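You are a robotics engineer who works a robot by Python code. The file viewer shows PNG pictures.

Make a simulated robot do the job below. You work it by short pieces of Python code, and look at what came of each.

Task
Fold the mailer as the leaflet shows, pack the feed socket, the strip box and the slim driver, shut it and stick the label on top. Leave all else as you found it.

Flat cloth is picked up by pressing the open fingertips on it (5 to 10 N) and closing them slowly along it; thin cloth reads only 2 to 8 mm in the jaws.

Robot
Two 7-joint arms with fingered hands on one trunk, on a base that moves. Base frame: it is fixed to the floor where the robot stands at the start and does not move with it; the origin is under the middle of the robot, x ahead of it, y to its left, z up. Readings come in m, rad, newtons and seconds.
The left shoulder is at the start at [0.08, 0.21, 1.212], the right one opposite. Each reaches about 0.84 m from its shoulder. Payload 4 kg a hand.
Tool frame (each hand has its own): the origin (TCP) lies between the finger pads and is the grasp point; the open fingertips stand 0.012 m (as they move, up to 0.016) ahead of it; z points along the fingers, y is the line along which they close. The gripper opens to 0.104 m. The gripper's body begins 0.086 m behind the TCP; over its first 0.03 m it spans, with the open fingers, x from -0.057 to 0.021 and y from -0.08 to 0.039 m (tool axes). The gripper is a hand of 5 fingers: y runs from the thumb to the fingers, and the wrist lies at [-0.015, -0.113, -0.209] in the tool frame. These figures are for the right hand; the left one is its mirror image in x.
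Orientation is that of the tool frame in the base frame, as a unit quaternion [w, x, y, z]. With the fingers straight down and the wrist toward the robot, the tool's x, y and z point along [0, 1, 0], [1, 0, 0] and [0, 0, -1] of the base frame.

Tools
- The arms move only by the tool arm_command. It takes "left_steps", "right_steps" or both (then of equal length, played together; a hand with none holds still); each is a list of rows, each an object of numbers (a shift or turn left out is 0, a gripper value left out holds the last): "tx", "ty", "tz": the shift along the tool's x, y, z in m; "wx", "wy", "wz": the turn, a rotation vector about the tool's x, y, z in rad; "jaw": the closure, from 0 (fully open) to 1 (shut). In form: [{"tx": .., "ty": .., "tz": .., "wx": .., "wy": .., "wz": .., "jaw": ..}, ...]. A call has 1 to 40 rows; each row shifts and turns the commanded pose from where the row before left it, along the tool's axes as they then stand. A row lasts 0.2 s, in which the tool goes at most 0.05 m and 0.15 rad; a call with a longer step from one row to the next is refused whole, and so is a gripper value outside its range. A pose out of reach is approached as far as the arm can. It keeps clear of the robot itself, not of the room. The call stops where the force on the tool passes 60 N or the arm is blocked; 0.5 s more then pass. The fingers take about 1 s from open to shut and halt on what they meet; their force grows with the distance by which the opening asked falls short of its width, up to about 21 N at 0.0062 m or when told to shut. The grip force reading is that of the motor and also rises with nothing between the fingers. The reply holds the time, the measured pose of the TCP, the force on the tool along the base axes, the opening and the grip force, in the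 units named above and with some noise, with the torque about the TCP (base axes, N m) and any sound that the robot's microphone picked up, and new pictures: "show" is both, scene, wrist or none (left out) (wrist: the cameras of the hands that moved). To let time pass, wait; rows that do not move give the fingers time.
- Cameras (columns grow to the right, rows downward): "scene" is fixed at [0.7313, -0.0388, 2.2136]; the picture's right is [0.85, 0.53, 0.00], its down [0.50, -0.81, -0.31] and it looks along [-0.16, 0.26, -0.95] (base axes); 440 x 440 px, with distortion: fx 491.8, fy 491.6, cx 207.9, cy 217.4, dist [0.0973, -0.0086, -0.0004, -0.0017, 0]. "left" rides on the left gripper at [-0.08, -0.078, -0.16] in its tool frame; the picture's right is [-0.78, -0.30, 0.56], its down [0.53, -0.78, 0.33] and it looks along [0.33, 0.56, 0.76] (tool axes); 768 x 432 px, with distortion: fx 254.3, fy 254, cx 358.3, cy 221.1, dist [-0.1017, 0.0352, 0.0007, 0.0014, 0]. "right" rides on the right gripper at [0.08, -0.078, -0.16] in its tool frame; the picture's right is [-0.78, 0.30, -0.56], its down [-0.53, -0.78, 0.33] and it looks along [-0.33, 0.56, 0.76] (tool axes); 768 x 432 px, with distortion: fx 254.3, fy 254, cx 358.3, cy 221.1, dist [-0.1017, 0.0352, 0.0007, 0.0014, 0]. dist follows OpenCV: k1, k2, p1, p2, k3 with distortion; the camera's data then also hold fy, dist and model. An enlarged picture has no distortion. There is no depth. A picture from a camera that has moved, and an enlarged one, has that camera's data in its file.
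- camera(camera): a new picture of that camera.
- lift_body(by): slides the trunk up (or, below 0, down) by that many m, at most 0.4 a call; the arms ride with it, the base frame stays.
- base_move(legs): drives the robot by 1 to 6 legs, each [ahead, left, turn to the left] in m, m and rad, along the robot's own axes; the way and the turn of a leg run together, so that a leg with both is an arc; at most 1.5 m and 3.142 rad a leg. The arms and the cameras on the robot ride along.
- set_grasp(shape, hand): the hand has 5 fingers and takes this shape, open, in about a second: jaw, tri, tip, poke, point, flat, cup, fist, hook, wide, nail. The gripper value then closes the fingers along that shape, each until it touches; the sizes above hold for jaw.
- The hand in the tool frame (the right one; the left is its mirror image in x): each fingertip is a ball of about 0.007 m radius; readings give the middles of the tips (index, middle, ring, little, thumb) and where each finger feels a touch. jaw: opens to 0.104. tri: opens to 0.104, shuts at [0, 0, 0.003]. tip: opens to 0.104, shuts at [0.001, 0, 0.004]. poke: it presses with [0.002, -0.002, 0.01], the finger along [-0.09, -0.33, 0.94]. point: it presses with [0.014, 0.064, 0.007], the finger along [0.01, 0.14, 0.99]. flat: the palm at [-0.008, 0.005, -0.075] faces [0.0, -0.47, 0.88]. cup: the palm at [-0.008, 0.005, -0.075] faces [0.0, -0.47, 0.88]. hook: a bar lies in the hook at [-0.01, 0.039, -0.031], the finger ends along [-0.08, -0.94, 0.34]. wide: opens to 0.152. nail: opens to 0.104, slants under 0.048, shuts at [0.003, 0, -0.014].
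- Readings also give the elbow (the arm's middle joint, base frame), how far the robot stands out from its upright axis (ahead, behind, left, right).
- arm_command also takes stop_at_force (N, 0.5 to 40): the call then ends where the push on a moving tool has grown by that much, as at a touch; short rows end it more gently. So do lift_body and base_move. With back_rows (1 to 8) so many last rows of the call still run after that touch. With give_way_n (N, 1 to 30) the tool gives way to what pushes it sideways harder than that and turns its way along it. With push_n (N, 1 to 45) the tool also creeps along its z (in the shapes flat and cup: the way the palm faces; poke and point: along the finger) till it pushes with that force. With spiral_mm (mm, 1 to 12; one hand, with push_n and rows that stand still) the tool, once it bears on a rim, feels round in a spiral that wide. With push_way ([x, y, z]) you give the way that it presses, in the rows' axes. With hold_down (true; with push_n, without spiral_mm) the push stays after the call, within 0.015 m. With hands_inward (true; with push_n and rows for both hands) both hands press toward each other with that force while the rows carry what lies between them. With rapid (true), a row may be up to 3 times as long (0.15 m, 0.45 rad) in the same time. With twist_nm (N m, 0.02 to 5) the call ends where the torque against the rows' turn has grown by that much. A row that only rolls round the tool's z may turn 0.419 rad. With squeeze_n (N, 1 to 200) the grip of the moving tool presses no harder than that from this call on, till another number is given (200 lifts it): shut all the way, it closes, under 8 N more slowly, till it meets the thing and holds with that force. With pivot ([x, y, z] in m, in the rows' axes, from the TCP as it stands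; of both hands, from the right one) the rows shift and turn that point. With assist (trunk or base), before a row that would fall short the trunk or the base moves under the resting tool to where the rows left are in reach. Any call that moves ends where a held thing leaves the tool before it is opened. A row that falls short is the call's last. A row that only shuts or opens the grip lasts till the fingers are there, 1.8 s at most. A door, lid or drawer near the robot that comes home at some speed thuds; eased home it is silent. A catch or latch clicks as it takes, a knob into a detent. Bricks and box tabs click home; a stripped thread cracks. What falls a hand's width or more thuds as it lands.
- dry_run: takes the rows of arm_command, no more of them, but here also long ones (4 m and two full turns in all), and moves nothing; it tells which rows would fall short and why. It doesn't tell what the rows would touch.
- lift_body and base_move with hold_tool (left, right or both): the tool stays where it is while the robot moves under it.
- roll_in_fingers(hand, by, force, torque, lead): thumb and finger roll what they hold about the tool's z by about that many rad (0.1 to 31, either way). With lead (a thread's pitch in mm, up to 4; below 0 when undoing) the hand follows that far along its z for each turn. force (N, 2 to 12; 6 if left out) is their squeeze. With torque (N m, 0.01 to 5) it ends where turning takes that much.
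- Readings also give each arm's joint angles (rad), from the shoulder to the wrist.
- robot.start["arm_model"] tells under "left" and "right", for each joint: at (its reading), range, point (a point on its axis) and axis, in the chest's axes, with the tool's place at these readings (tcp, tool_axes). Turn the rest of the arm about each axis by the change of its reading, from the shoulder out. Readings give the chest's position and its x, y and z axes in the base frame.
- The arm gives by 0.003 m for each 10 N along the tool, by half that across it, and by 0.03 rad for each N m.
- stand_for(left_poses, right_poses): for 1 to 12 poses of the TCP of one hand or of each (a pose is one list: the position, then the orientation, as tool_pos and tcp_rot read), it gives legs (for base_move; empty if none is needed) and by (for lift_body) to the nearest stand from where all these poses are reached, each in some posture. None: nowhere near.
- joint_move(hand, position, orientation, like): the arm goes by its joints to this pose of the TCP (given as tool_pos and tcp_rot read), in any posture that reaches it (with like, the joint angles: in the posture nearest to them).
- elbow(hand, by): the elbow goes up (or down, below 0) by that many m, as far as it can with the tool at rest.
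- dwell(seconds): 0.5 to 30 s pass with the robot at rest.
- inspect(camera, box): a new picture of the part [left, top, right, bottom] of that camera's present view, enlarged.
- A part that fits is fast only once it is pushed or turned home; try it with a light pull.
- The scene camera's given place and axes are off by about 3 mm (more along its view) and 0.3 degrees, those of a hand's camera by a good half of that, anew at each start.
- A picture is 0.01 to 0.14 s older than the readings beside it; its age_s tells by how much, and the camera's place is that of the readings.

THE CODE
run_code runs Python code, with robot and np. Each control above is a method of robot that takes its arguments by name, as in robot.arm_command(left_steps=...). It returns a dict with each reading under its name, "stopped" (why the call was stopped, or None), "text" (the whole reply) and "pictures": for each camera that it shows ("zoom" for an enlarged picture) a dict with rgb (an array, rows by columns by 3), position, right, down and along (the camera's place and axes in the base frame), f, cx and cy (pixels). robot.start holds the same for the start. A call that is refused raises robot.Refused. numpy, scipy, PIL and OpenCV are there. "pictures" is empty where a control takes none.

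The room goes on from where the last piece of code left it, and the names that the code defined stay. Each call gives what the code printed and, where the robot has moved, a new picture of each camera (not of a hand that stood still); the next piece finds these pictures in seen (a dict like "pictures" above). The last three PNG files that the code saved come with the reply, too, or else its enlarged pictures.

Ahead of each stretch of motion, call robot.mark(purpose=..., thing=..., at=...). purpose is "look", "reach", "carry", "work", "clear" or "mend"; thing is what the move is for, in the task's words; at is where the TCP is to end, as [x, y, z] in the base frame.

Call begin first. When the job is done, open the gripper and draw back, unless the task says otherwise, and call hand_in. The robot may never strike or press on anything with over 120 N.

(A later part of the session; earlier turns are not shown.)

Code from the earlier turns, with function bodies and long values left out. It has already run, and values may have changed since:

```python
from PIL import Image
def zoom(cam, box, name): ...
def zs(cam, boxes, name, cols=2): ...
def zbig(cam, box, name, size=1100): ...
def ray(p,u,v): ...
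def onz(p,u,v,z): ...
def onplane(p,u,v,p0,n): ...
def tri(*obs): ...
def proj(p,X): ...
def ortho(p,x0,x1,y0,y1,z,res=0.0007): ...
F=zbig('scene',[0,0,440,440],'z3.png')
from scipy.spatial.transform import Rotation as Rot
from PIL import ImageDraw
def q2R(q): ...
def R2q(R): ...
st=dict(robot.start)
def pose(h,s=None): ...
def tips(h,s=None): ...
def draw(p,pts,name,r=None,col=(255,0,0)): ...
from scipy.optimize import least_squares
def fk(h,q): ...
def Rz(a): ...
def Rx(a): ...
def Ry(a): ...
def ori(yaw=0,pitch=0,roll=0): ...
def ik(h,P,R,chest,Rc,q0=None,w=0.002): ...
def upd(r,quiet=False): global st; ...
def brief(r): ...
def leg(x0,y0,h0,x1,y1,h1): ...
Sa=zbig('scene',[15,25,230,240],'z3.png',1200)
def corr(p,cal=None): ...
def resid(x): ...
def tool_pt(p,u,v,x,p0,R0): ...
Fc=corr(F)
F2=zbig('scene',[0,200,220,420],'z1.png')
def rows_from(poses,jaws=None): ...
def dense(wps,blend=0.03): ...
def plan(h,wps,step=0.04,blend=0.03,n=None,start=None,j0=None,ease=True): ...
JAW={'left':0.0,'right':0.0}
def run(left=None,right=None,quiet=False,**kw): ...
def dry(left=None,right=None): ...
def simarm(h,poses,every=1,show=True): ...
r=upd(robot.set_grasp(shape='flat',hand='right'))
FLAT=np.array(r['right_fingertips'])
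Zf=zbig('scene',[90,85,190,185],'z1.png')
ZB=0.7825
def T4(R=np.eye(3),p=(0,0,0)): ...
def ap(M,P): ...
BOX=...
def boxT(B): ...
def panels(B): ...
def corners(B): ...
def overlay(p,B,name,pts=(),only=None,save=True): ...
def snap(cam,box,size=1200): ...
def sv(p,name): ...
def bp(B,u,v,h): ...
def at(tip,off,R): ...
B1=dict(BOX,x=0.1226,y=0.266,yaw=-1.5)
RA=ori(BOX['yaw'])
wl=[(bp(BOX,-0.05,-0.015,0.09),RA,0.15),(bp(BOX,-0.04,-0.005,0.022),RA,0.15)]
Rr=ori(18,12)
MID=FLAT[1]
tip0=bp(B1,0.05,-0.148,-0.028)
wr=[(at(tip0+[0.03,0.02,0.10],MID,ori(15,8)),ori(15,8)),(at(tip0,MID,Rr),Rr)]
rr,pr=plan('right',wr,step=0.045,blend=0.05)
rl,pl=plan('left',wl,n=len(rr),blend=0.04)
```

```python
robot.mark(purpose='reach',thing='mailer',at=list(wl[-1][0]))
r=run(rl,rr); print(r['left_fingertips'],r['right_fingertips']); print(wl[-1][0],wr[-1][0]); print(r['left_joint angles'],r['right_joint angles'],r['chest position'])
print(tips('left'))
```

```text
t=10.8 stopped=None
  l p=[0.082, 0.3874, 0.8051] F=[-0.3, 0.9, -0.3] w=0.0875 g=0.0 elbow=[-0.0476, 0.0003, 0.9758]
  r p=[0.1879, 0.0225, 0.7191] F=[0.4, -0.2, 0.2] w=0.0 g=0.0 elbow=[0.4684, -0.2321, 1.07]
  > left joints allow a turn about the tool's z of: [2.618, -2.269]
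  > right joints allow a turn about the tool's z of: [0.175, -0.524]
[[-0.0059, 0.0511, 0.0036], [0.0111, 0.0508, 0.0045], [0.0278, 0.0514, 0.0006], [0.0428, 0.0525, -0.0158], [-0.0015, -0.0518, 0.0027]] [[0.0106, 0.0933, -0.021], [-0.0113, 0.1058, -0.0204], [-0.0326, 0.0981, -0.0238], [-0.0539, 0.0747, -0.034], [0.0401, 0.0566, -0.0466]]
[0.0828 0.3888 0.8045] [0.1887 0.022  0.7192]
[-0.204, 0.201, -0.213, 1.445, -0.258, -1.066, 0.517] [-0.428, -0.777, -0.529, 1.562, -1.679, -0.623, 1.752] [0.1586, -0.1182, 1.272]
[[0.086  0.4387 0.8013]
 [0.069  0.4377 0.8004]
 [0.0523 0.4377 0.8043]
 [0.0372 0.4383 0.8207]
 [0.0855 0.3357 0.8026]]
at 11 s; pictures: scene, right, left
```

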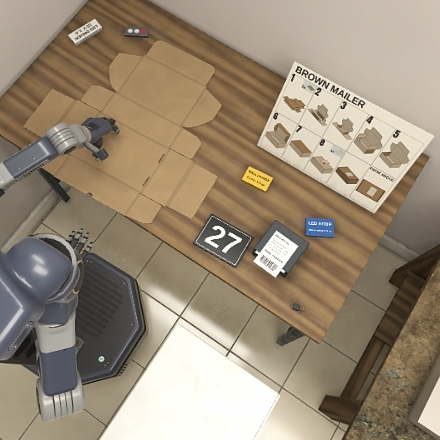

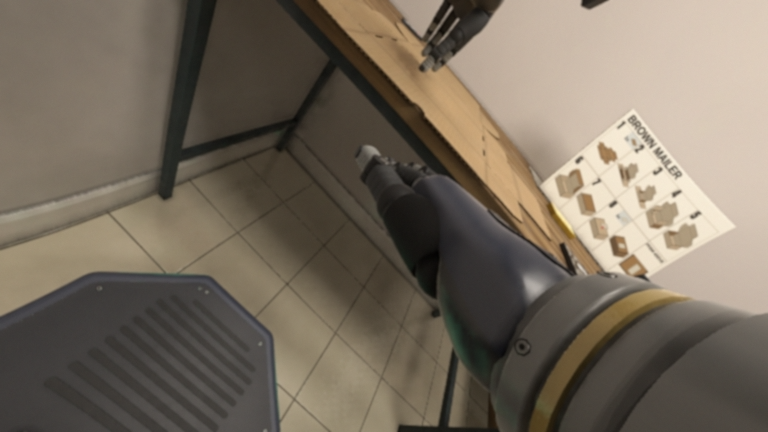

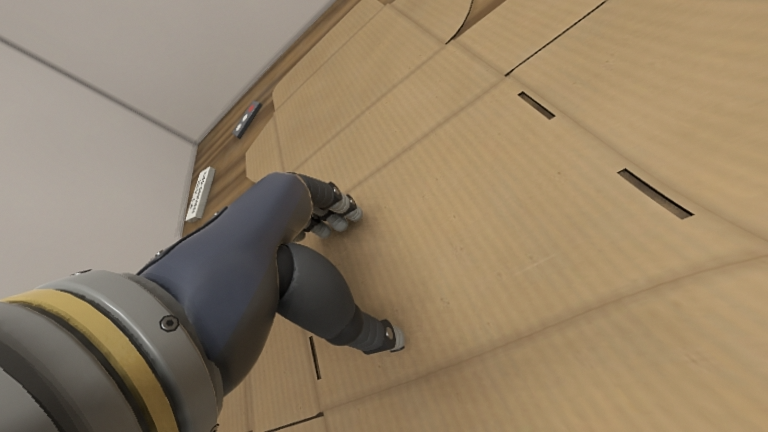

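```python
FLAT=np.array(st['right_fingertips']); MID=FLAT[1]
g=snap('right',[380,40,560,240],1400); sv(g,'z1.png')
robot.mark(purpose='work',thing='mailer',at=[0.083,0.389,0.793])
r=run(left=[dict(tz=0.005,wx=-0.008),dict(tz=0.003,wx=-0.006),{},{},{},{}],push_n=6)
print(r['text']); print(tips('left'))
```

```text
t=12.5 stopped=None
  l p=[0.0823, 0.3899, 0.7938] F=[-1.5, -1.7, 6.4] w=0.0901 g=0.0 elbow=[-0.0495, -0.0035, 0.9746]
  r p=[0.1879, 0.0221, 0.7192] F=[0.2, 0.8, 1.0] w=0.0 g=0.1 elbow=[0.4684, -0.2321, 1.07]
  > left_mean force: [-0.69, -0.68, 6.34]
  > left_touch: [-, [0.0094, 0.0528, 0.0121], -, -, [-0.0011, -0.0537, 0.0096]]
  > right_mean force: [0.01, 0.26, 0.13]
  > left joints allow a turn about the tool's z of: [2.618, -2.094]
clock: 12.5
left_tool_pos: [0.0823, 0.3899, 0.7938]
left_tcp_rot: [0.0, -0.022, 1.0, 0.009]
left_wrist_force: [-1.5, -1.7, 6.4]
left_mean force: [-0.69, -0.68, 6.34]
left_wrist_torque: [0.01, 0.05, 0.06]
left_gripper_width: 0.0901
left_gripper_force: 0.0
left_shape: jaw
left_fingertips: [[-0.0059, 0.0511, 0.0036], [0.0111, 0.0508, 0.0045], [0.0278, 0.0514, 0.0006], [0.0428, 0.0525, -0.0158], [-0.0006, -0.0525, 0.0044]]
left_touch: [-, [0.0094, 0.0528, 0.0121], -, -, [-0.0011, -0.0537, 0.0096]]
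left_joint angles: [-0.209, 0.19, -0.216, 1.41, -0.29, -1.009, 0.55]
left_elbow: [-0.0495, -0.0035, 0.9746]
right_tool_pos: [0.1879, 0.0221, 0.7192]
right_tcp_rot: [-0.018, -0.155, 0.982, 0.103]
right_wrist_force: [0.2, 0.8, 1.0]
right_mean force: [0.01, 0.26, 0.13]
right_wrist_torque: [0.02, -0.01, -0.01]
right_gripper_width: 0.0
right_gripper_force: 0.1
right_shape: flat
right_fingertips: [[0.0106, 0.0933, -0.021], [-0.0113, 0.1058, -0.0204], [-0.0326, 0.0981, -0.0238], [-0.0539, 0.0747, -0.034], [0.0401, 0.0566, -0.0466]]
right_joint angles: [-0.428, -0.777, -0.529, 1.56, -1.679, -0.623, 1.754]
right_elbow: [0.4684, -0.2321, 1.07]
left joints allow a turn about the tool's z of: [2.618, -2.094]
trunk travel left (down, up): [-0.647, 0.193]
robot x, y, heading: [0.1594, -0.1171, 1.585]
stands out: [0.582, 0.27, 0.286, 0.385]
chest position: [0.1592, -0.1169, 1.2707]
chest axes: [[-0.0078, 1.0, -0.0001], [-1.0, -0.0078, 0.0002], [0.0002, 0.0001, 1.0]]
[[0.0859 0.4413 0.7911]
 [0.069  0.4402 0.7902]
 [0.0523 0.44   0.7941]
 [0.0372 0.4402 0.8105]
 [0.0852 0.3376 0.7885]]
at 12 s; pictures: scene, left, z1.png
```

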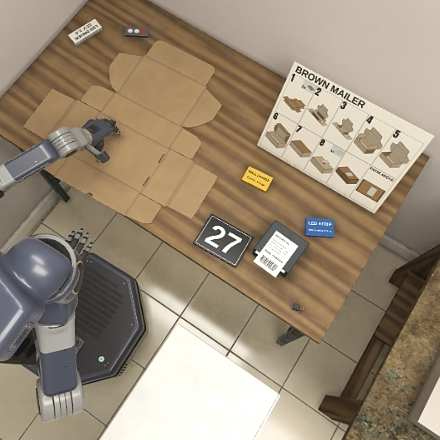

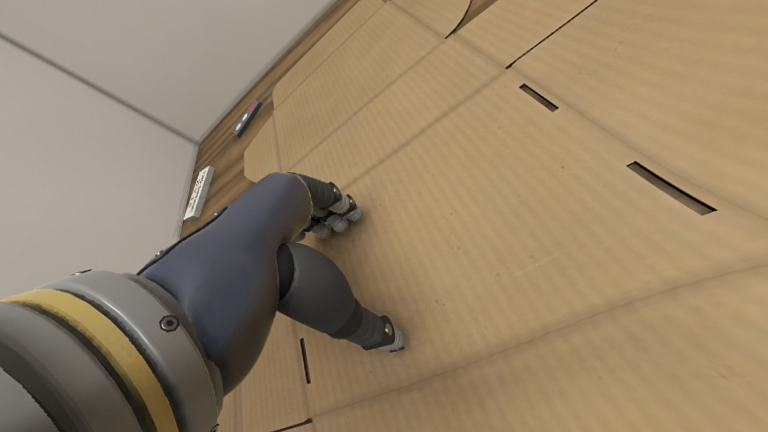

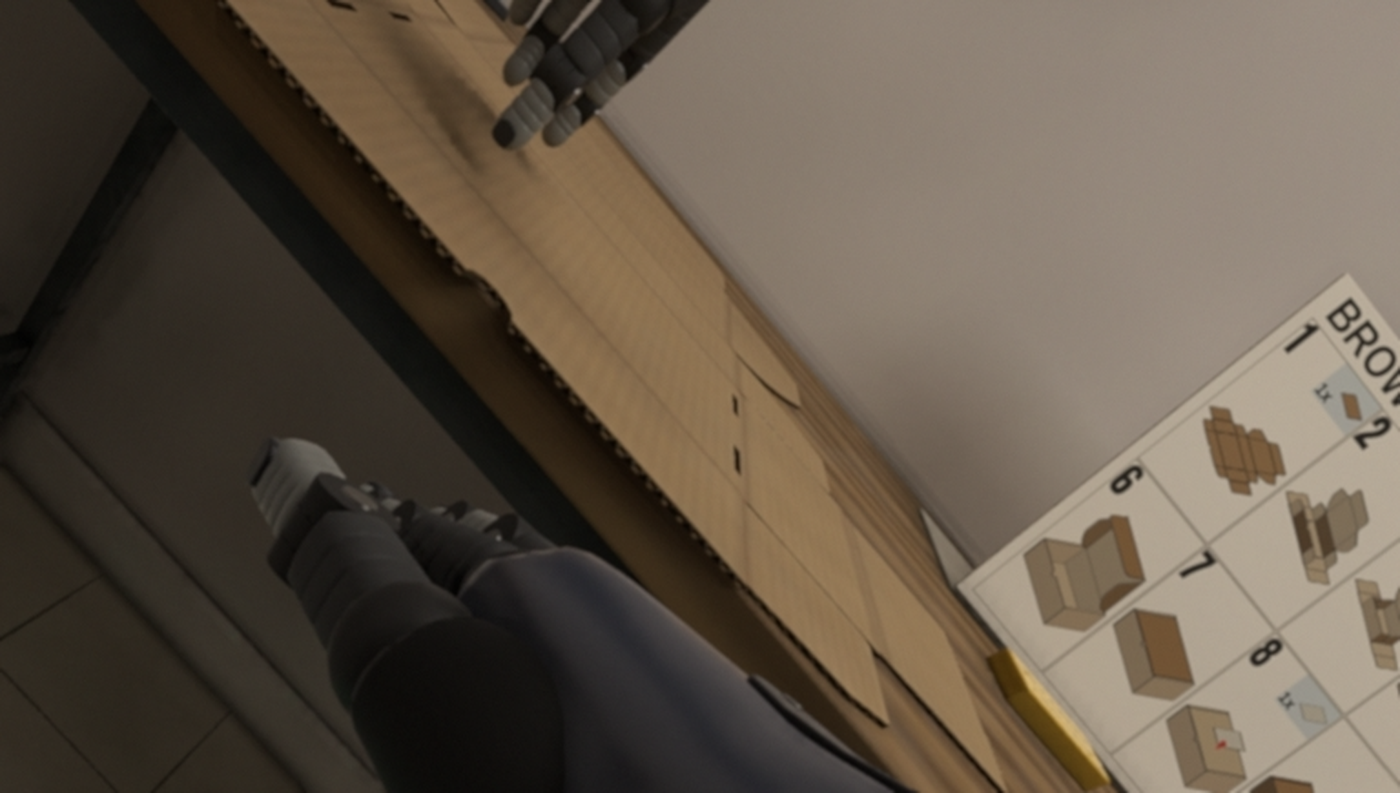

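```python
def carry_with(h,Ba,Bb):
    p,R=pose(h); M=boxT(Bb)@np.linalg.inv(boxT(Ba)); return ap(M,p),M[:3,:3]@R
p,R=carry_with('left',BOX,B1)
rl,pl=plan('left',[(p,R)],step=0.02)
robot.mark(purpose='carry',thing='mailer',at=list(p))
r=run(left=rl+[{}],push_n=6,hold_down=True); print(p,len(rl))
BOX=dict(B1)
s1=snap('scene',[10,50,260,300]); overlay(s1,BOX,'z1.png',tips('right'))
l1=snap('left',[300,0,768,432],1400); overlay(l1,BOX,'z2.png')
```

```text
t=15.0 stopped=None
  l p=[0.0816, 0.2628, 0.7942] F=[-1.4, 2.3, 4.3] w=0.0884 g=0.2 elbow=[-0.0771, -0.1228, 0.9825]
  r p=[0.1878, 0.0222, 0.7192] F=[-1.1, 0.1, -0.1] w=0.0 g=0.0 elbow=[0.4684, -0.2321, 1.07]
  > left_still pressing with: 6
  > left_touch: [-, [0.0086, 0.0554, 0.012], -, -, -]
  > left joints allow a turn about the tool's z of: [4.014, -1.571]
[0.082  0.2632 0.7938] 9
at 15 s; pictures: scene, left, z1.png, z2.png
```

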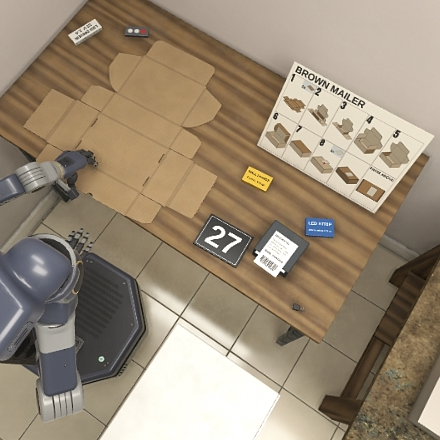

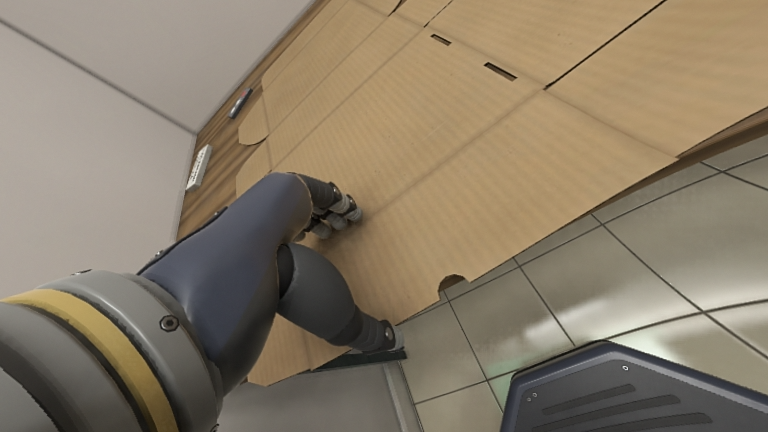

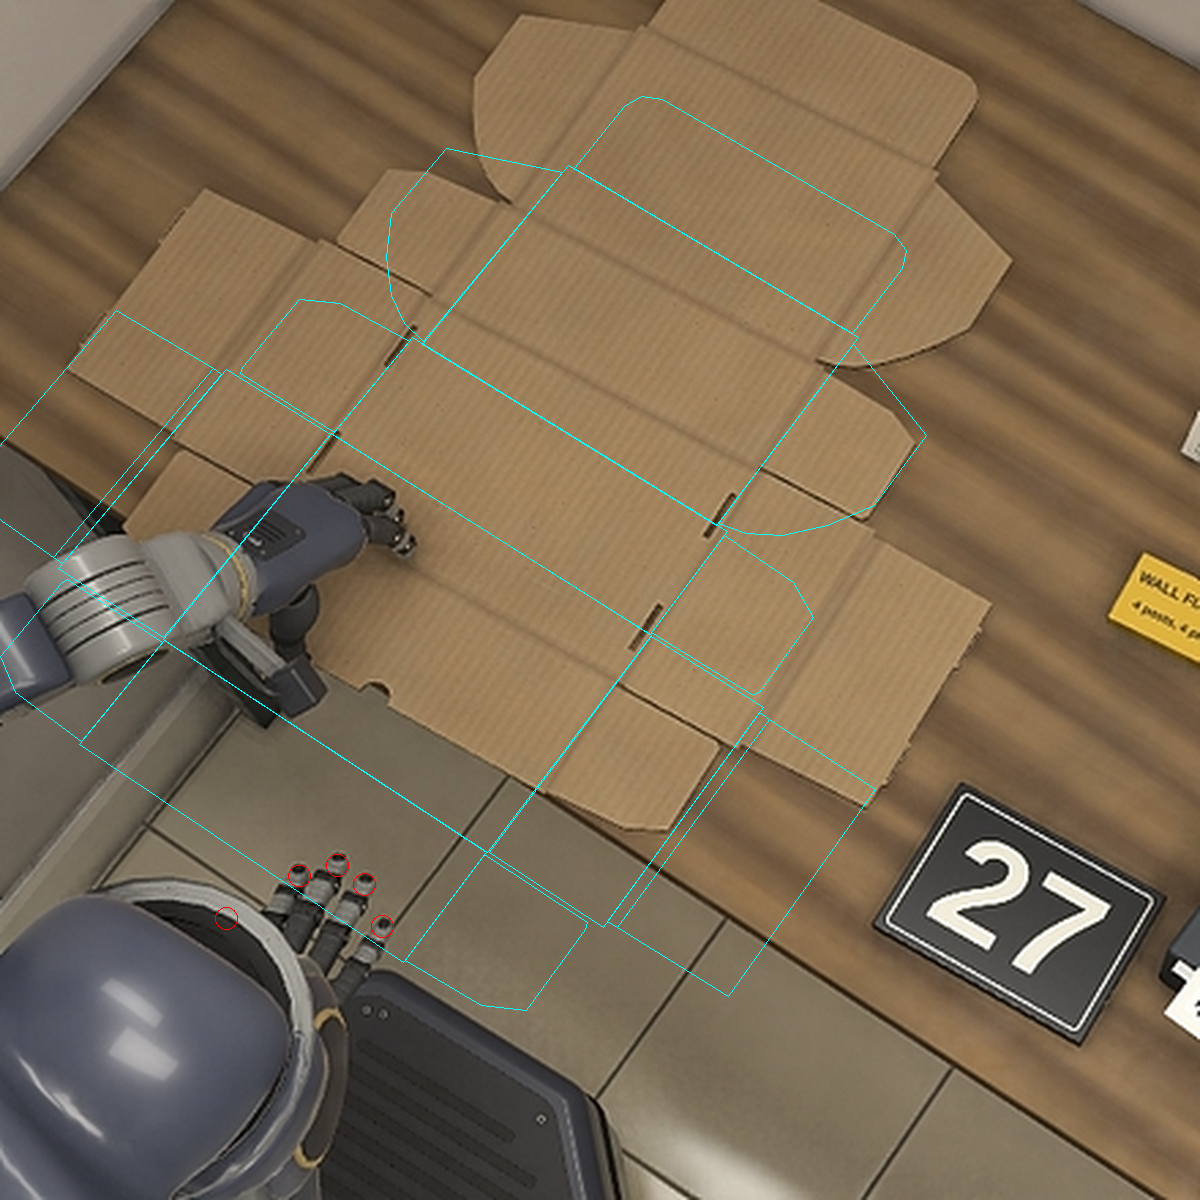

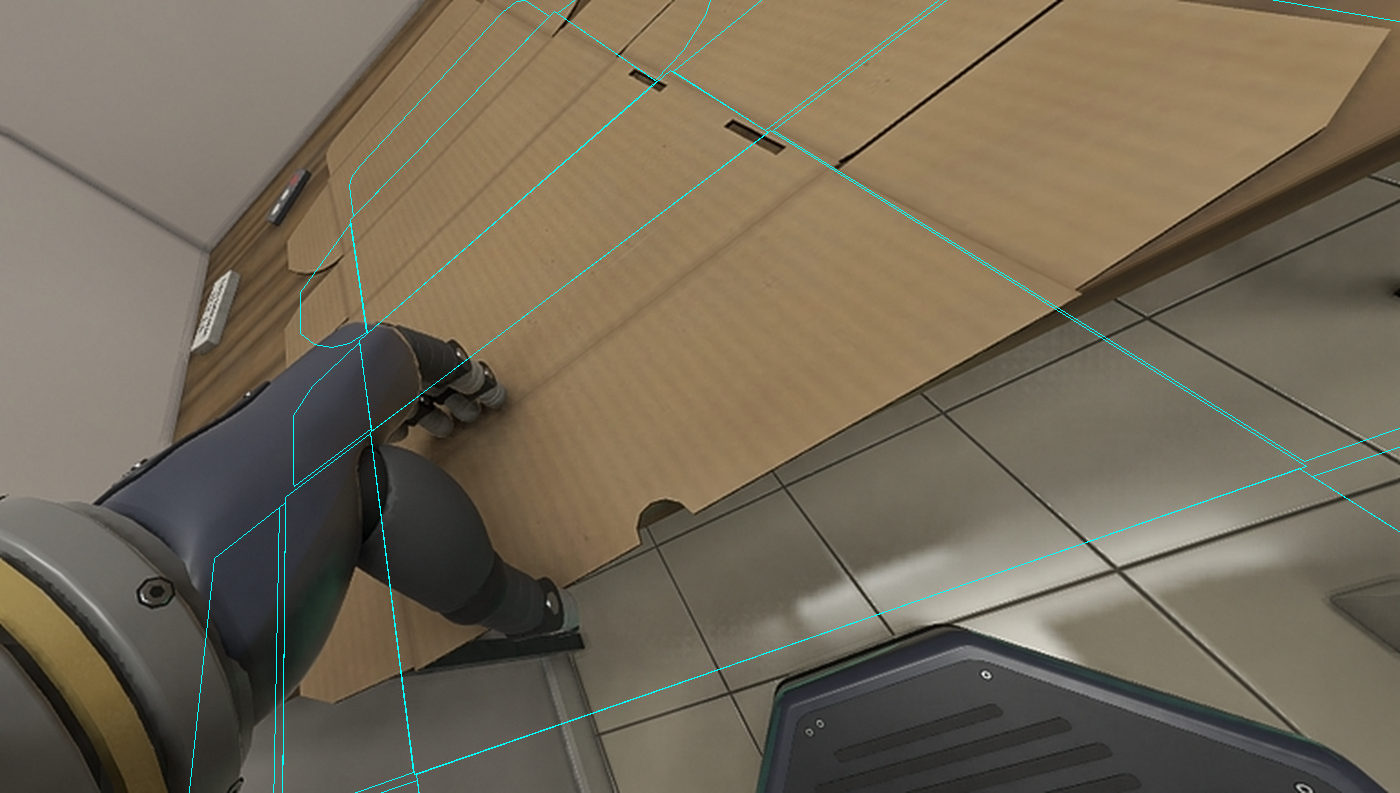

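```python
BOX=dict(BOX,x=0.1226,y=0.3953,yaw=2.21)
l1=snap('left',[300,0,768,432],1400); overlay(l1,BOX,'z2.png')
RA=ori(BOX['yaw'],0.5)
p,R=pose('left')
wl=[(p+[0,0.005,0.02],RA),(bp(BOX,-0.05,-0.01,0.032),RA),(bp(BOX,-0.05,0.005,0.016),RA)]
tip0=np.array([0.055,0.2235,0.760])
wr=[(at(tip0+[0.01,-0.02,-0.003],MID,Rr),Rr),(at(tip0,MID,Rr),Rr)]
rl,pl=plan('left',wl,step=0.035,blend=0.012); rr,pr=plan('right',wr,n=len(rl),blend=0.015)
print(len(rl)); dry(rl,rr)
robot.mark(purpose='mend',thing='mailer',at=list(wl[-1][0]))
r=run(rl,rr)
robot.mark(purpose='work',thing='mailer',at=list(bp(BOX,-0.05,0.005,0.011)))
r=run(left=[dict(tz=0.004),{},{},{}],push_n=8,hold_down=True)
print(tips('right'))
g=snap('right',[300,60,480,220],1400); overlay(g,BOX,'z1.png',tips('right'))
```

```text
6
every row is in reach
t=16.8 stopped=None
  l p=[0.0722, 0.3988, 0.7945] F=[-0.3, -2.8, 5.1] w=0.0854 g=0.0 elbow=[-0.0478, 0.0056, 0.9756]
  r p=[0.0761, 0.1261, 0.7167] F=[0.1, 0.2, 0.0] w=0.0 g=0.1 elbow=[0.3789, -0.1625, 1.0015]
  > left_touch: [-, [0.0085, 0.0488, 0.0106], -, -, -]
  > left joints allow a turn about the tool's z of: [2.443, -1.92]
  > right joints allow a turn about the tool's z of: [0.524, -2.618]
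t=17.8 stopped=None
  l p=[0.0725, 0.3987, 0.7943] F=[0.2, -3.9, 8.5] w=0.0873 g=0.0 elbow=[-0.0483, 0.0024, 0.9727]
  r p=[0.0762, 0.1263, 0.7166] F=[-0.8, 0.2, -0.2] w=0.0 g=0.0 elbow=[0.3809, -0.1645, 0.999]
  > left_mean force: [0.02, -3.87, 9.68]
  > left_still pressing with: 8
  > left_touch: [-, [0.0085, 0.0534, 0.012], -, -, -]
  > right_mean force: [0.16, 0.16, 0.45]
  > left joints allow a turn about the tool's z of: [2.443, -1.92]
[[0.0392 0.2056 0.7565]
 [0.0562 0.2241 0.7587]
 [0.079  0.2228 0.7605]
 [0.1069 0.2055 0.7658]
 [0.0236 0.1573 0.7737]]
at 18 s; pictures: scene, right, left, z2.png, z1.png
```

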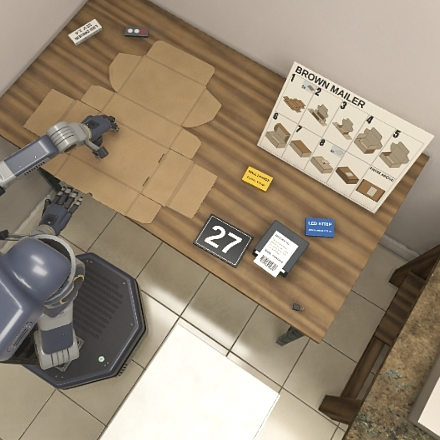

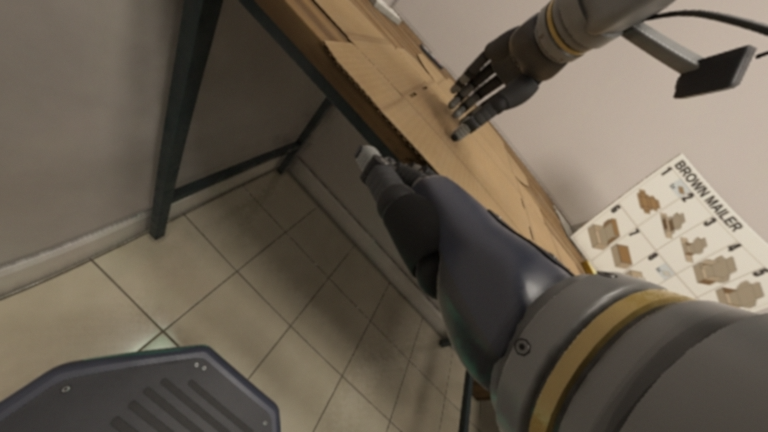

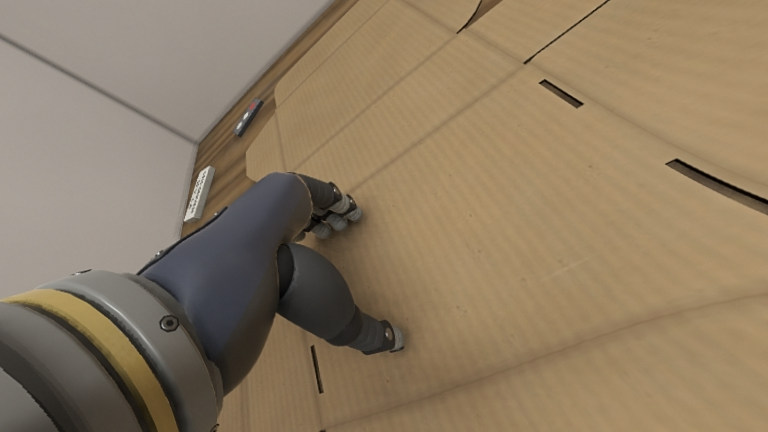

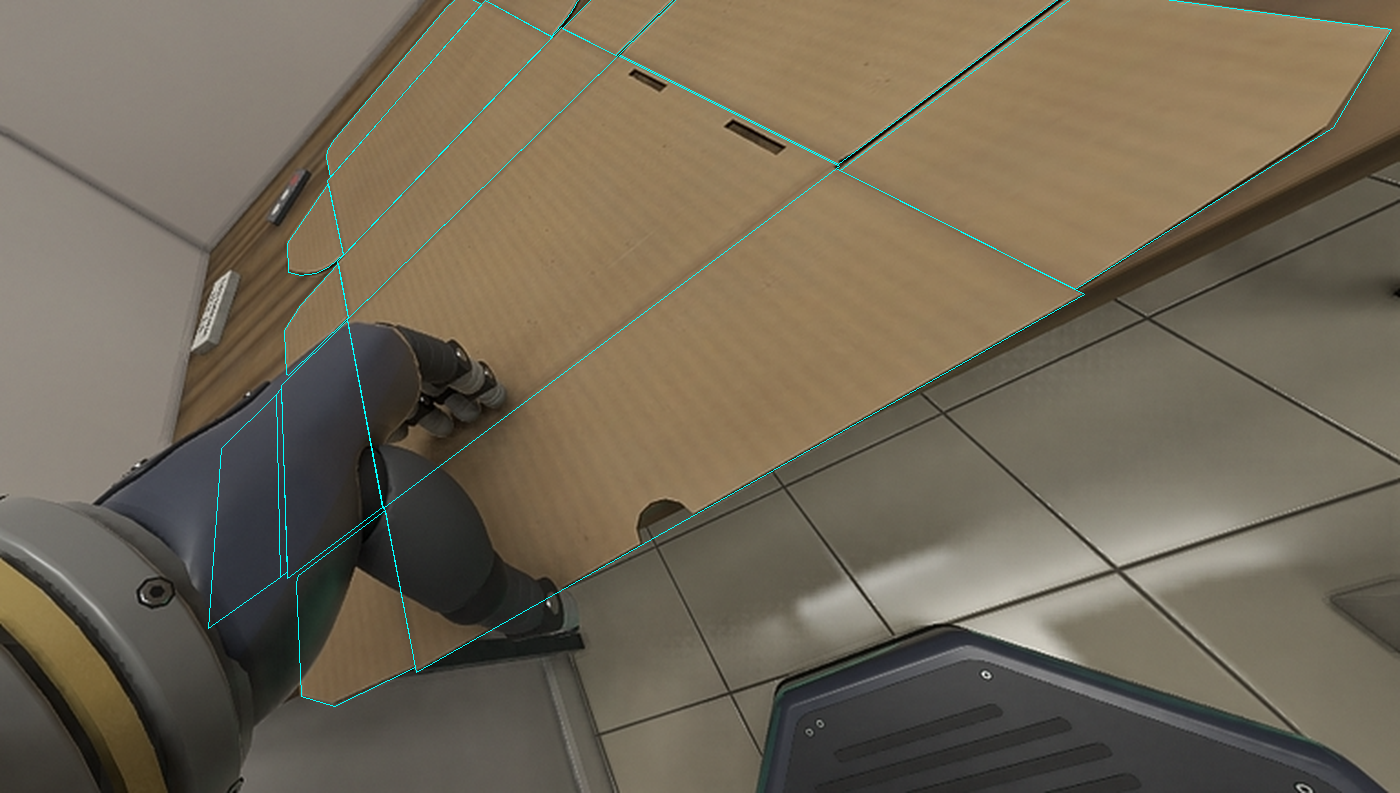

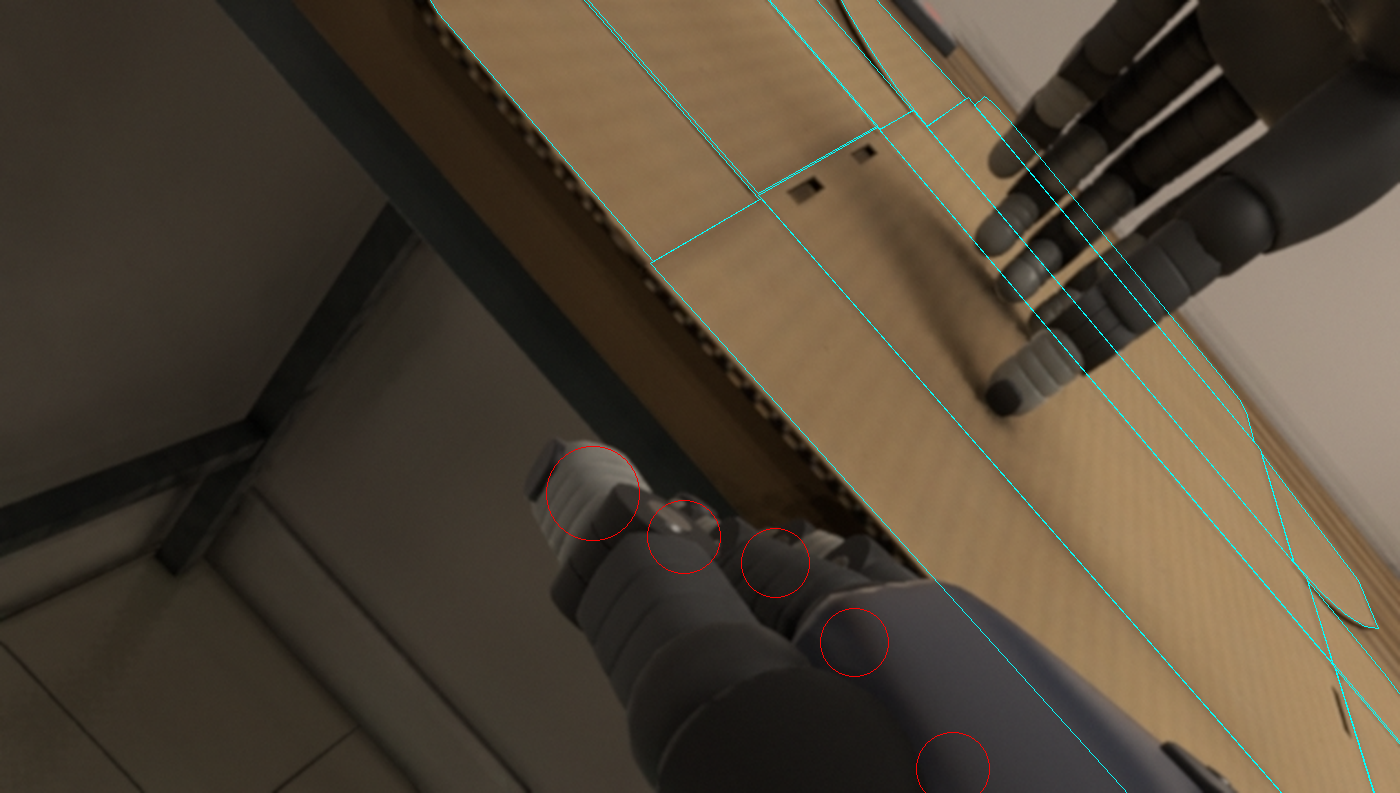

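```python
def front_tip(B,u,th,rad=0.066,off=0.0105):
    t=np.radians(th); return bp(B,u,-0.0884-rad*np.cos(t)-off*np.sin(t),rad*np.sin(t)-off*np.cos(t))
t0=tips('right')[1]
pts=[t0+[0,0,0.02],np.array([t0[0],t0[1]+0.001,0.794])]
for th,u,rad in [(24,-0.068,0.072),(38,-0.06,0.068),(52,-0.052,0.066),(66,-0.044,0.066),(80,-0.036,0.066),(94,-0.03,0.066),(108,-0.025,0.066)]:
    pts.append(front_tip(BOX,u,th,rad))
print(np.array(pts))
wr=[(at(x,MID,Rr),Rr) for x in pts]
rr,pr=plan('right',wr,step=0.014,blend=0.004); print(len(rr))
robot.mark(purpose='work',thing='mailer front wall',at=list(wr[-1][0]))
r=run(right=rr+[{},{}])
BOX['front']=108
s1=snap('scene',[30,100,190,260]); overlay(s1,BOX,'z1.png',tips('right'))
l1=snap('left',[300,0,768,432],1400); overlay(l1,BOX,'z2.png')
```

```text
[[0.0562 0.2241 0.7787]
 [0.0562 0.2251 0.794 ]
 [0.0608 0.2343 0.8022]
 [0.0684 0.2446 0.8161]
 [0.0759 0.2561 0.828 ]
 [0.0834 0.2689 0.8385]
 [0.0909 0.2838 0.8457]
 [0.0963 0.2999 0.8491]
 [0.1006 0.3164 0.8485]]
14
t=21.5 stopped=None
  l p=[0.0724, 0.4, 0.7944] F=[0.1, -0.1, 6.7] w=0.0868 g=0.3 elbow=[-0.0474, 0.0053, 0.9743]
  r p=[0.1194, 0.2167, 0.8067] F=[0.8, -3.1, -1.7] w=0.0 g=0.1 elbow=[0.3835, -0.1481, 0.9933]
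  > left_mean force: [0.64, 1.0, 7.63]
  > left_still pressing with: 8
  > left_touch: [-, [0.0091, 0.0529, 0.0109], -, -, [-0.001, -0.0521, 0.0112]]
  > right_mean force: [-0.66, -3.49, -1.14]
  > right_touch: [-, [-0.017, 0.1161, -0.0217], -, -, -]
  > right joints allow a turn about the tool's z of: [1.047, -2.618]
at 22 s; pictures: scene, right, z1.png, z2.png
```

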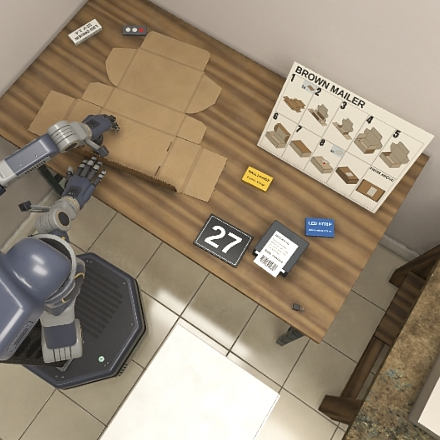

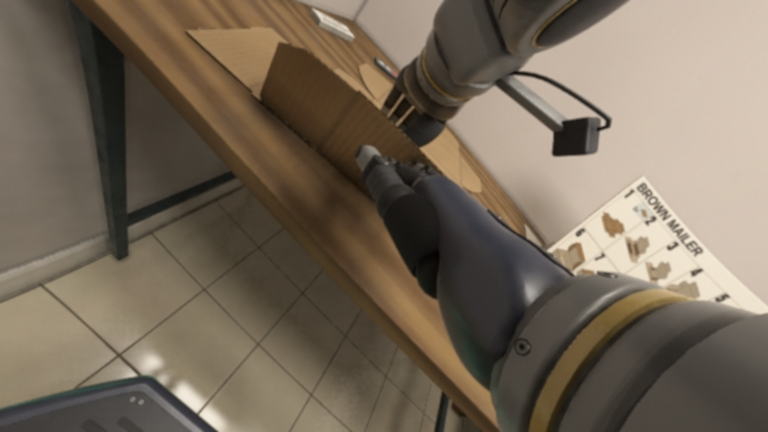

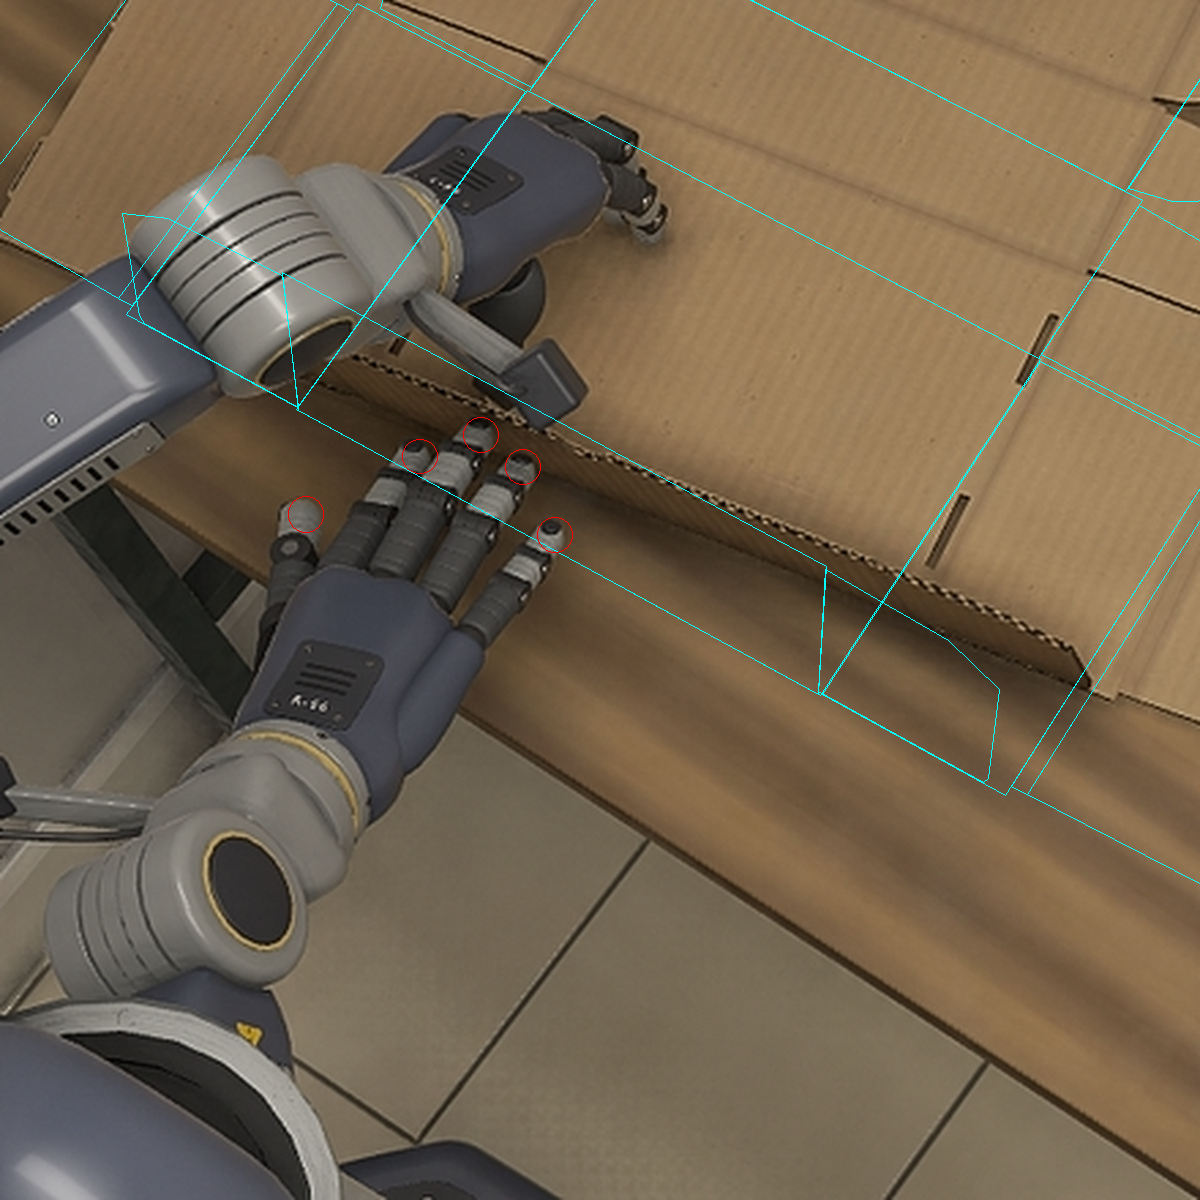

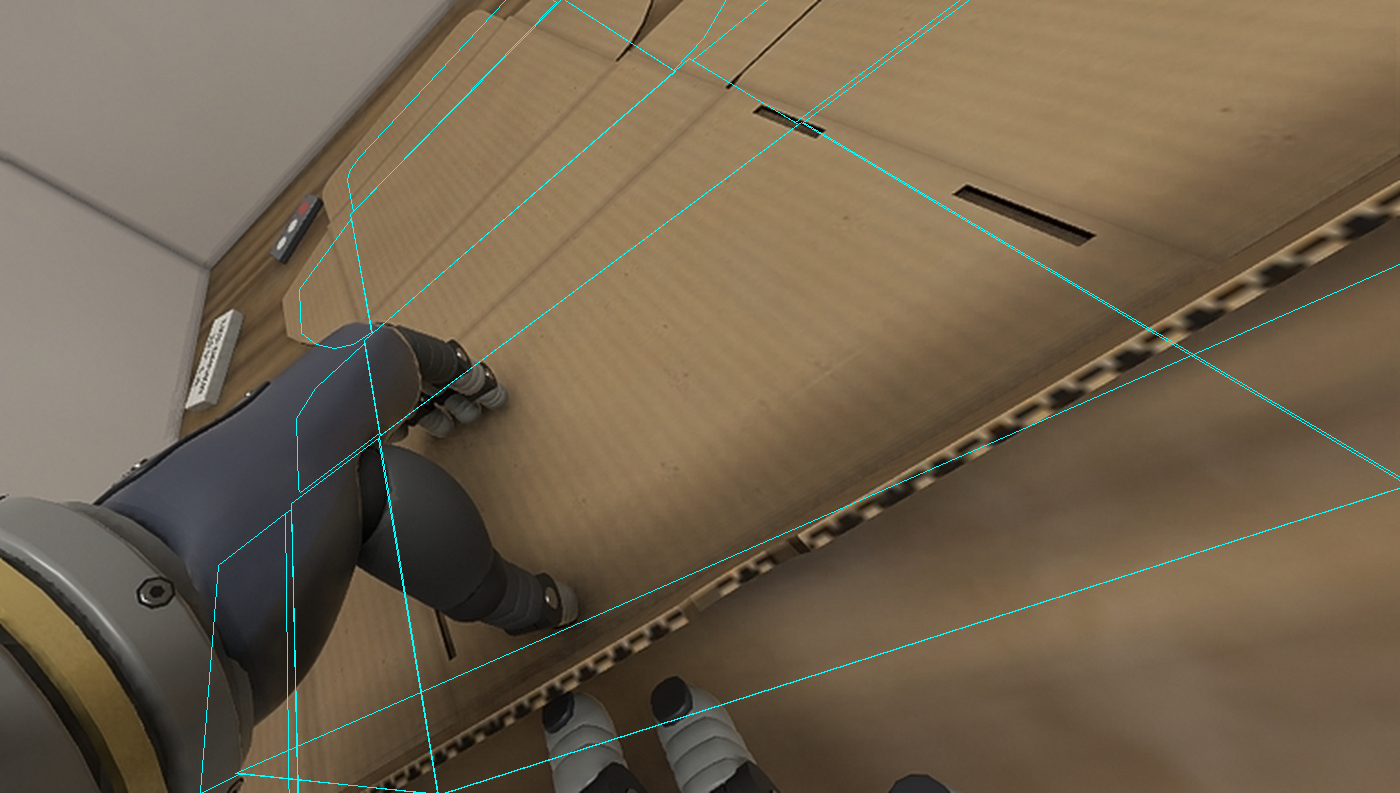

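```python
FEAT={'slotRfar':('base',(.1262,.046)),'slotRnear':('base',(.1262,-.046)),'slotLfar':('base',(-.1262,.046)),'slotLnear':('base',(-.1262,-.046)),
'baseBL':('base',(-.1307,.0884)),'baseBR':('base',(.1307,.0884)),'baseFL':('base',(-.1307,-.0884)),'baseFR':('base',(.1307,-.0884)),
'hingeR':('lid',(.122,0)),'hingeL':('lid',(-.122,0)),'lidR':('lid',(.122,.167)),'lidL':('lid',(-.122,.167)),
'frontL':('front',(.1305,.086)),'frontR':('front',(-.1305,.086)),'backR':('back',(.1305,.087)),'backL':('back',(-.1305,.087)),
'flapR':('fR',(-.131,.079)),'flapL':('fL',(.131,.079)),'flapR2':('fR',(-.069,.079)),'flapL2':('fL',(.069,.079)),
'earFR':('eFR',(.068,.082)),'earFL':('eFL',(-.068,.082)),'earBR':('eBR',(-.068,.082)),'earBL':('eBL',(.068,.082)),
'earFR2':('eFR',(.081,.057)),'earFL2':('eFL',(-.081,.057)),'earBR2':('eBR',(-.081,.057)),'earBL2':('eBL',(.081,.057)),
'earFR0':('eFR',(.004,.081)),'earFL0':('eFL',(-.004,.081)),'earBR0':('eBR',(-.004,.081)),'earBL0':('eBL',(.004,.081)),
'RshNear':('oR',(.0875,.089)),'RshFar':('oR',(-.0875,.089)),'LshNear':('oL',(-.0875,.089)),'LshFar':('oL',(.0875,.089)),
'RtipNear':('iR',(.081,.083)),'RtipFar':('iR',(-.081,.083)),'LtipNear':('iL',(-.081,.083)),'LtipFar':('iL',(.081,.083))}
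def feat(B,n,P=None):
    P=P or panels(B); pn,(a,b)=FEAT[n] if isinstance(n,str) else n
    return ap(P[pn][0],[a,b,0])
def fit(B,keys,obs,lines=(),verbose=True):
    "obs: (pic,feature,u,v); lines: (pic,featA,featB,u,v) a pixel on the line through two features"
    cs={id(o[0]):corr(o[0]) for o in list(obs)+list(lines)}
    sc_=np.array([1 if k in('x','y','z') else 300. for k in keys])
    def mk(x): return dict(B,**{k:float(v) for k,v in zip(keys,x*sc_)})
    def res(x):
        Bb=mk(x);P=panels(Bb);o=[]
        for p,n,u,v in obs:
            c=cs[id(p)];X=feat(Bb,n,P);o+=list((proj(c,X)-[u,v])*((X-c['position'])@c['along'])/c['f']*1000)
        for p,n1,n2,u,v in lines:
            c=cs[id(p)];a=feat(Bb,n1,P);b=feat(Bb,n2,P);oo,d=ray(c,u,v);nn=np.cross(d,b-a);o.append((a-oo)@nn/np.linalg.norm(nn)*1000)
        return np.array(o)
    s=least_squares(res,np.array([B.get(k,ZB if k=='z' else 0) for k in keys])/sc_,loss='soft_l1')
    Bb=mk(s.x)
    if verbose: print({k:round(Bb[k],4) for k in keys},'res mm',np.round(s.fun,1))
    return Bb
BOX=fit(BOX,['x','y','yaw','front'],[(s1,'baseBL',546,62),(s1,'baseBR',1088,271),(s1,'slotRfar',1037,350),(s1,'slotRnear',948,531),(s1,'hingeR',1154,100),(l1,'slotRfar',789,121),(l1,'slotRnear',1025,215),(l1,'baseBR',728,88)],
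 [(l1,'frontL','frontR',1390,190),(l1,'frontL','frontR',900,478),(l1,'frontL','frontR',430,748),(s1,'frontL','frontR',700,490),(s1,'frontL','frontR',400,375)])
s2=snap('scene',[10,0,250,240]); overlay(s2,BOX,'z1.png',tips('left'))
g=snap('right',[170,10,480,220],1400); overlay(g,BOX,'z2.png',tips('right'))
print((tips('left')-bp(BOX,0,0,0))@Rz(BOX['yaw']))
```

```text
{'x': 0.1302, 'y': 0.4272, 'yaw': 9.0283, 'front': 83.9115} res mm [ 0.4  0.6  0.8  0.1  1.2 -0.1  0.7  0.6 -0.4 -0.3 -0.2  1.3 -1.1  1.1  0.8  0.7  0.3  0.3  1.3 -0.7 -2.1]
[[-0.0493  0.0304  0.0085]
 [-0.0656  0.0356  0.0095]
 [-0.0827  0.0366  0.0116]
 [-0.0975  0.0394  0.028 ]
 [-0.0678 -0.0654  0.0083]]
at 22 s; pictures: z1.png, z2.png
```

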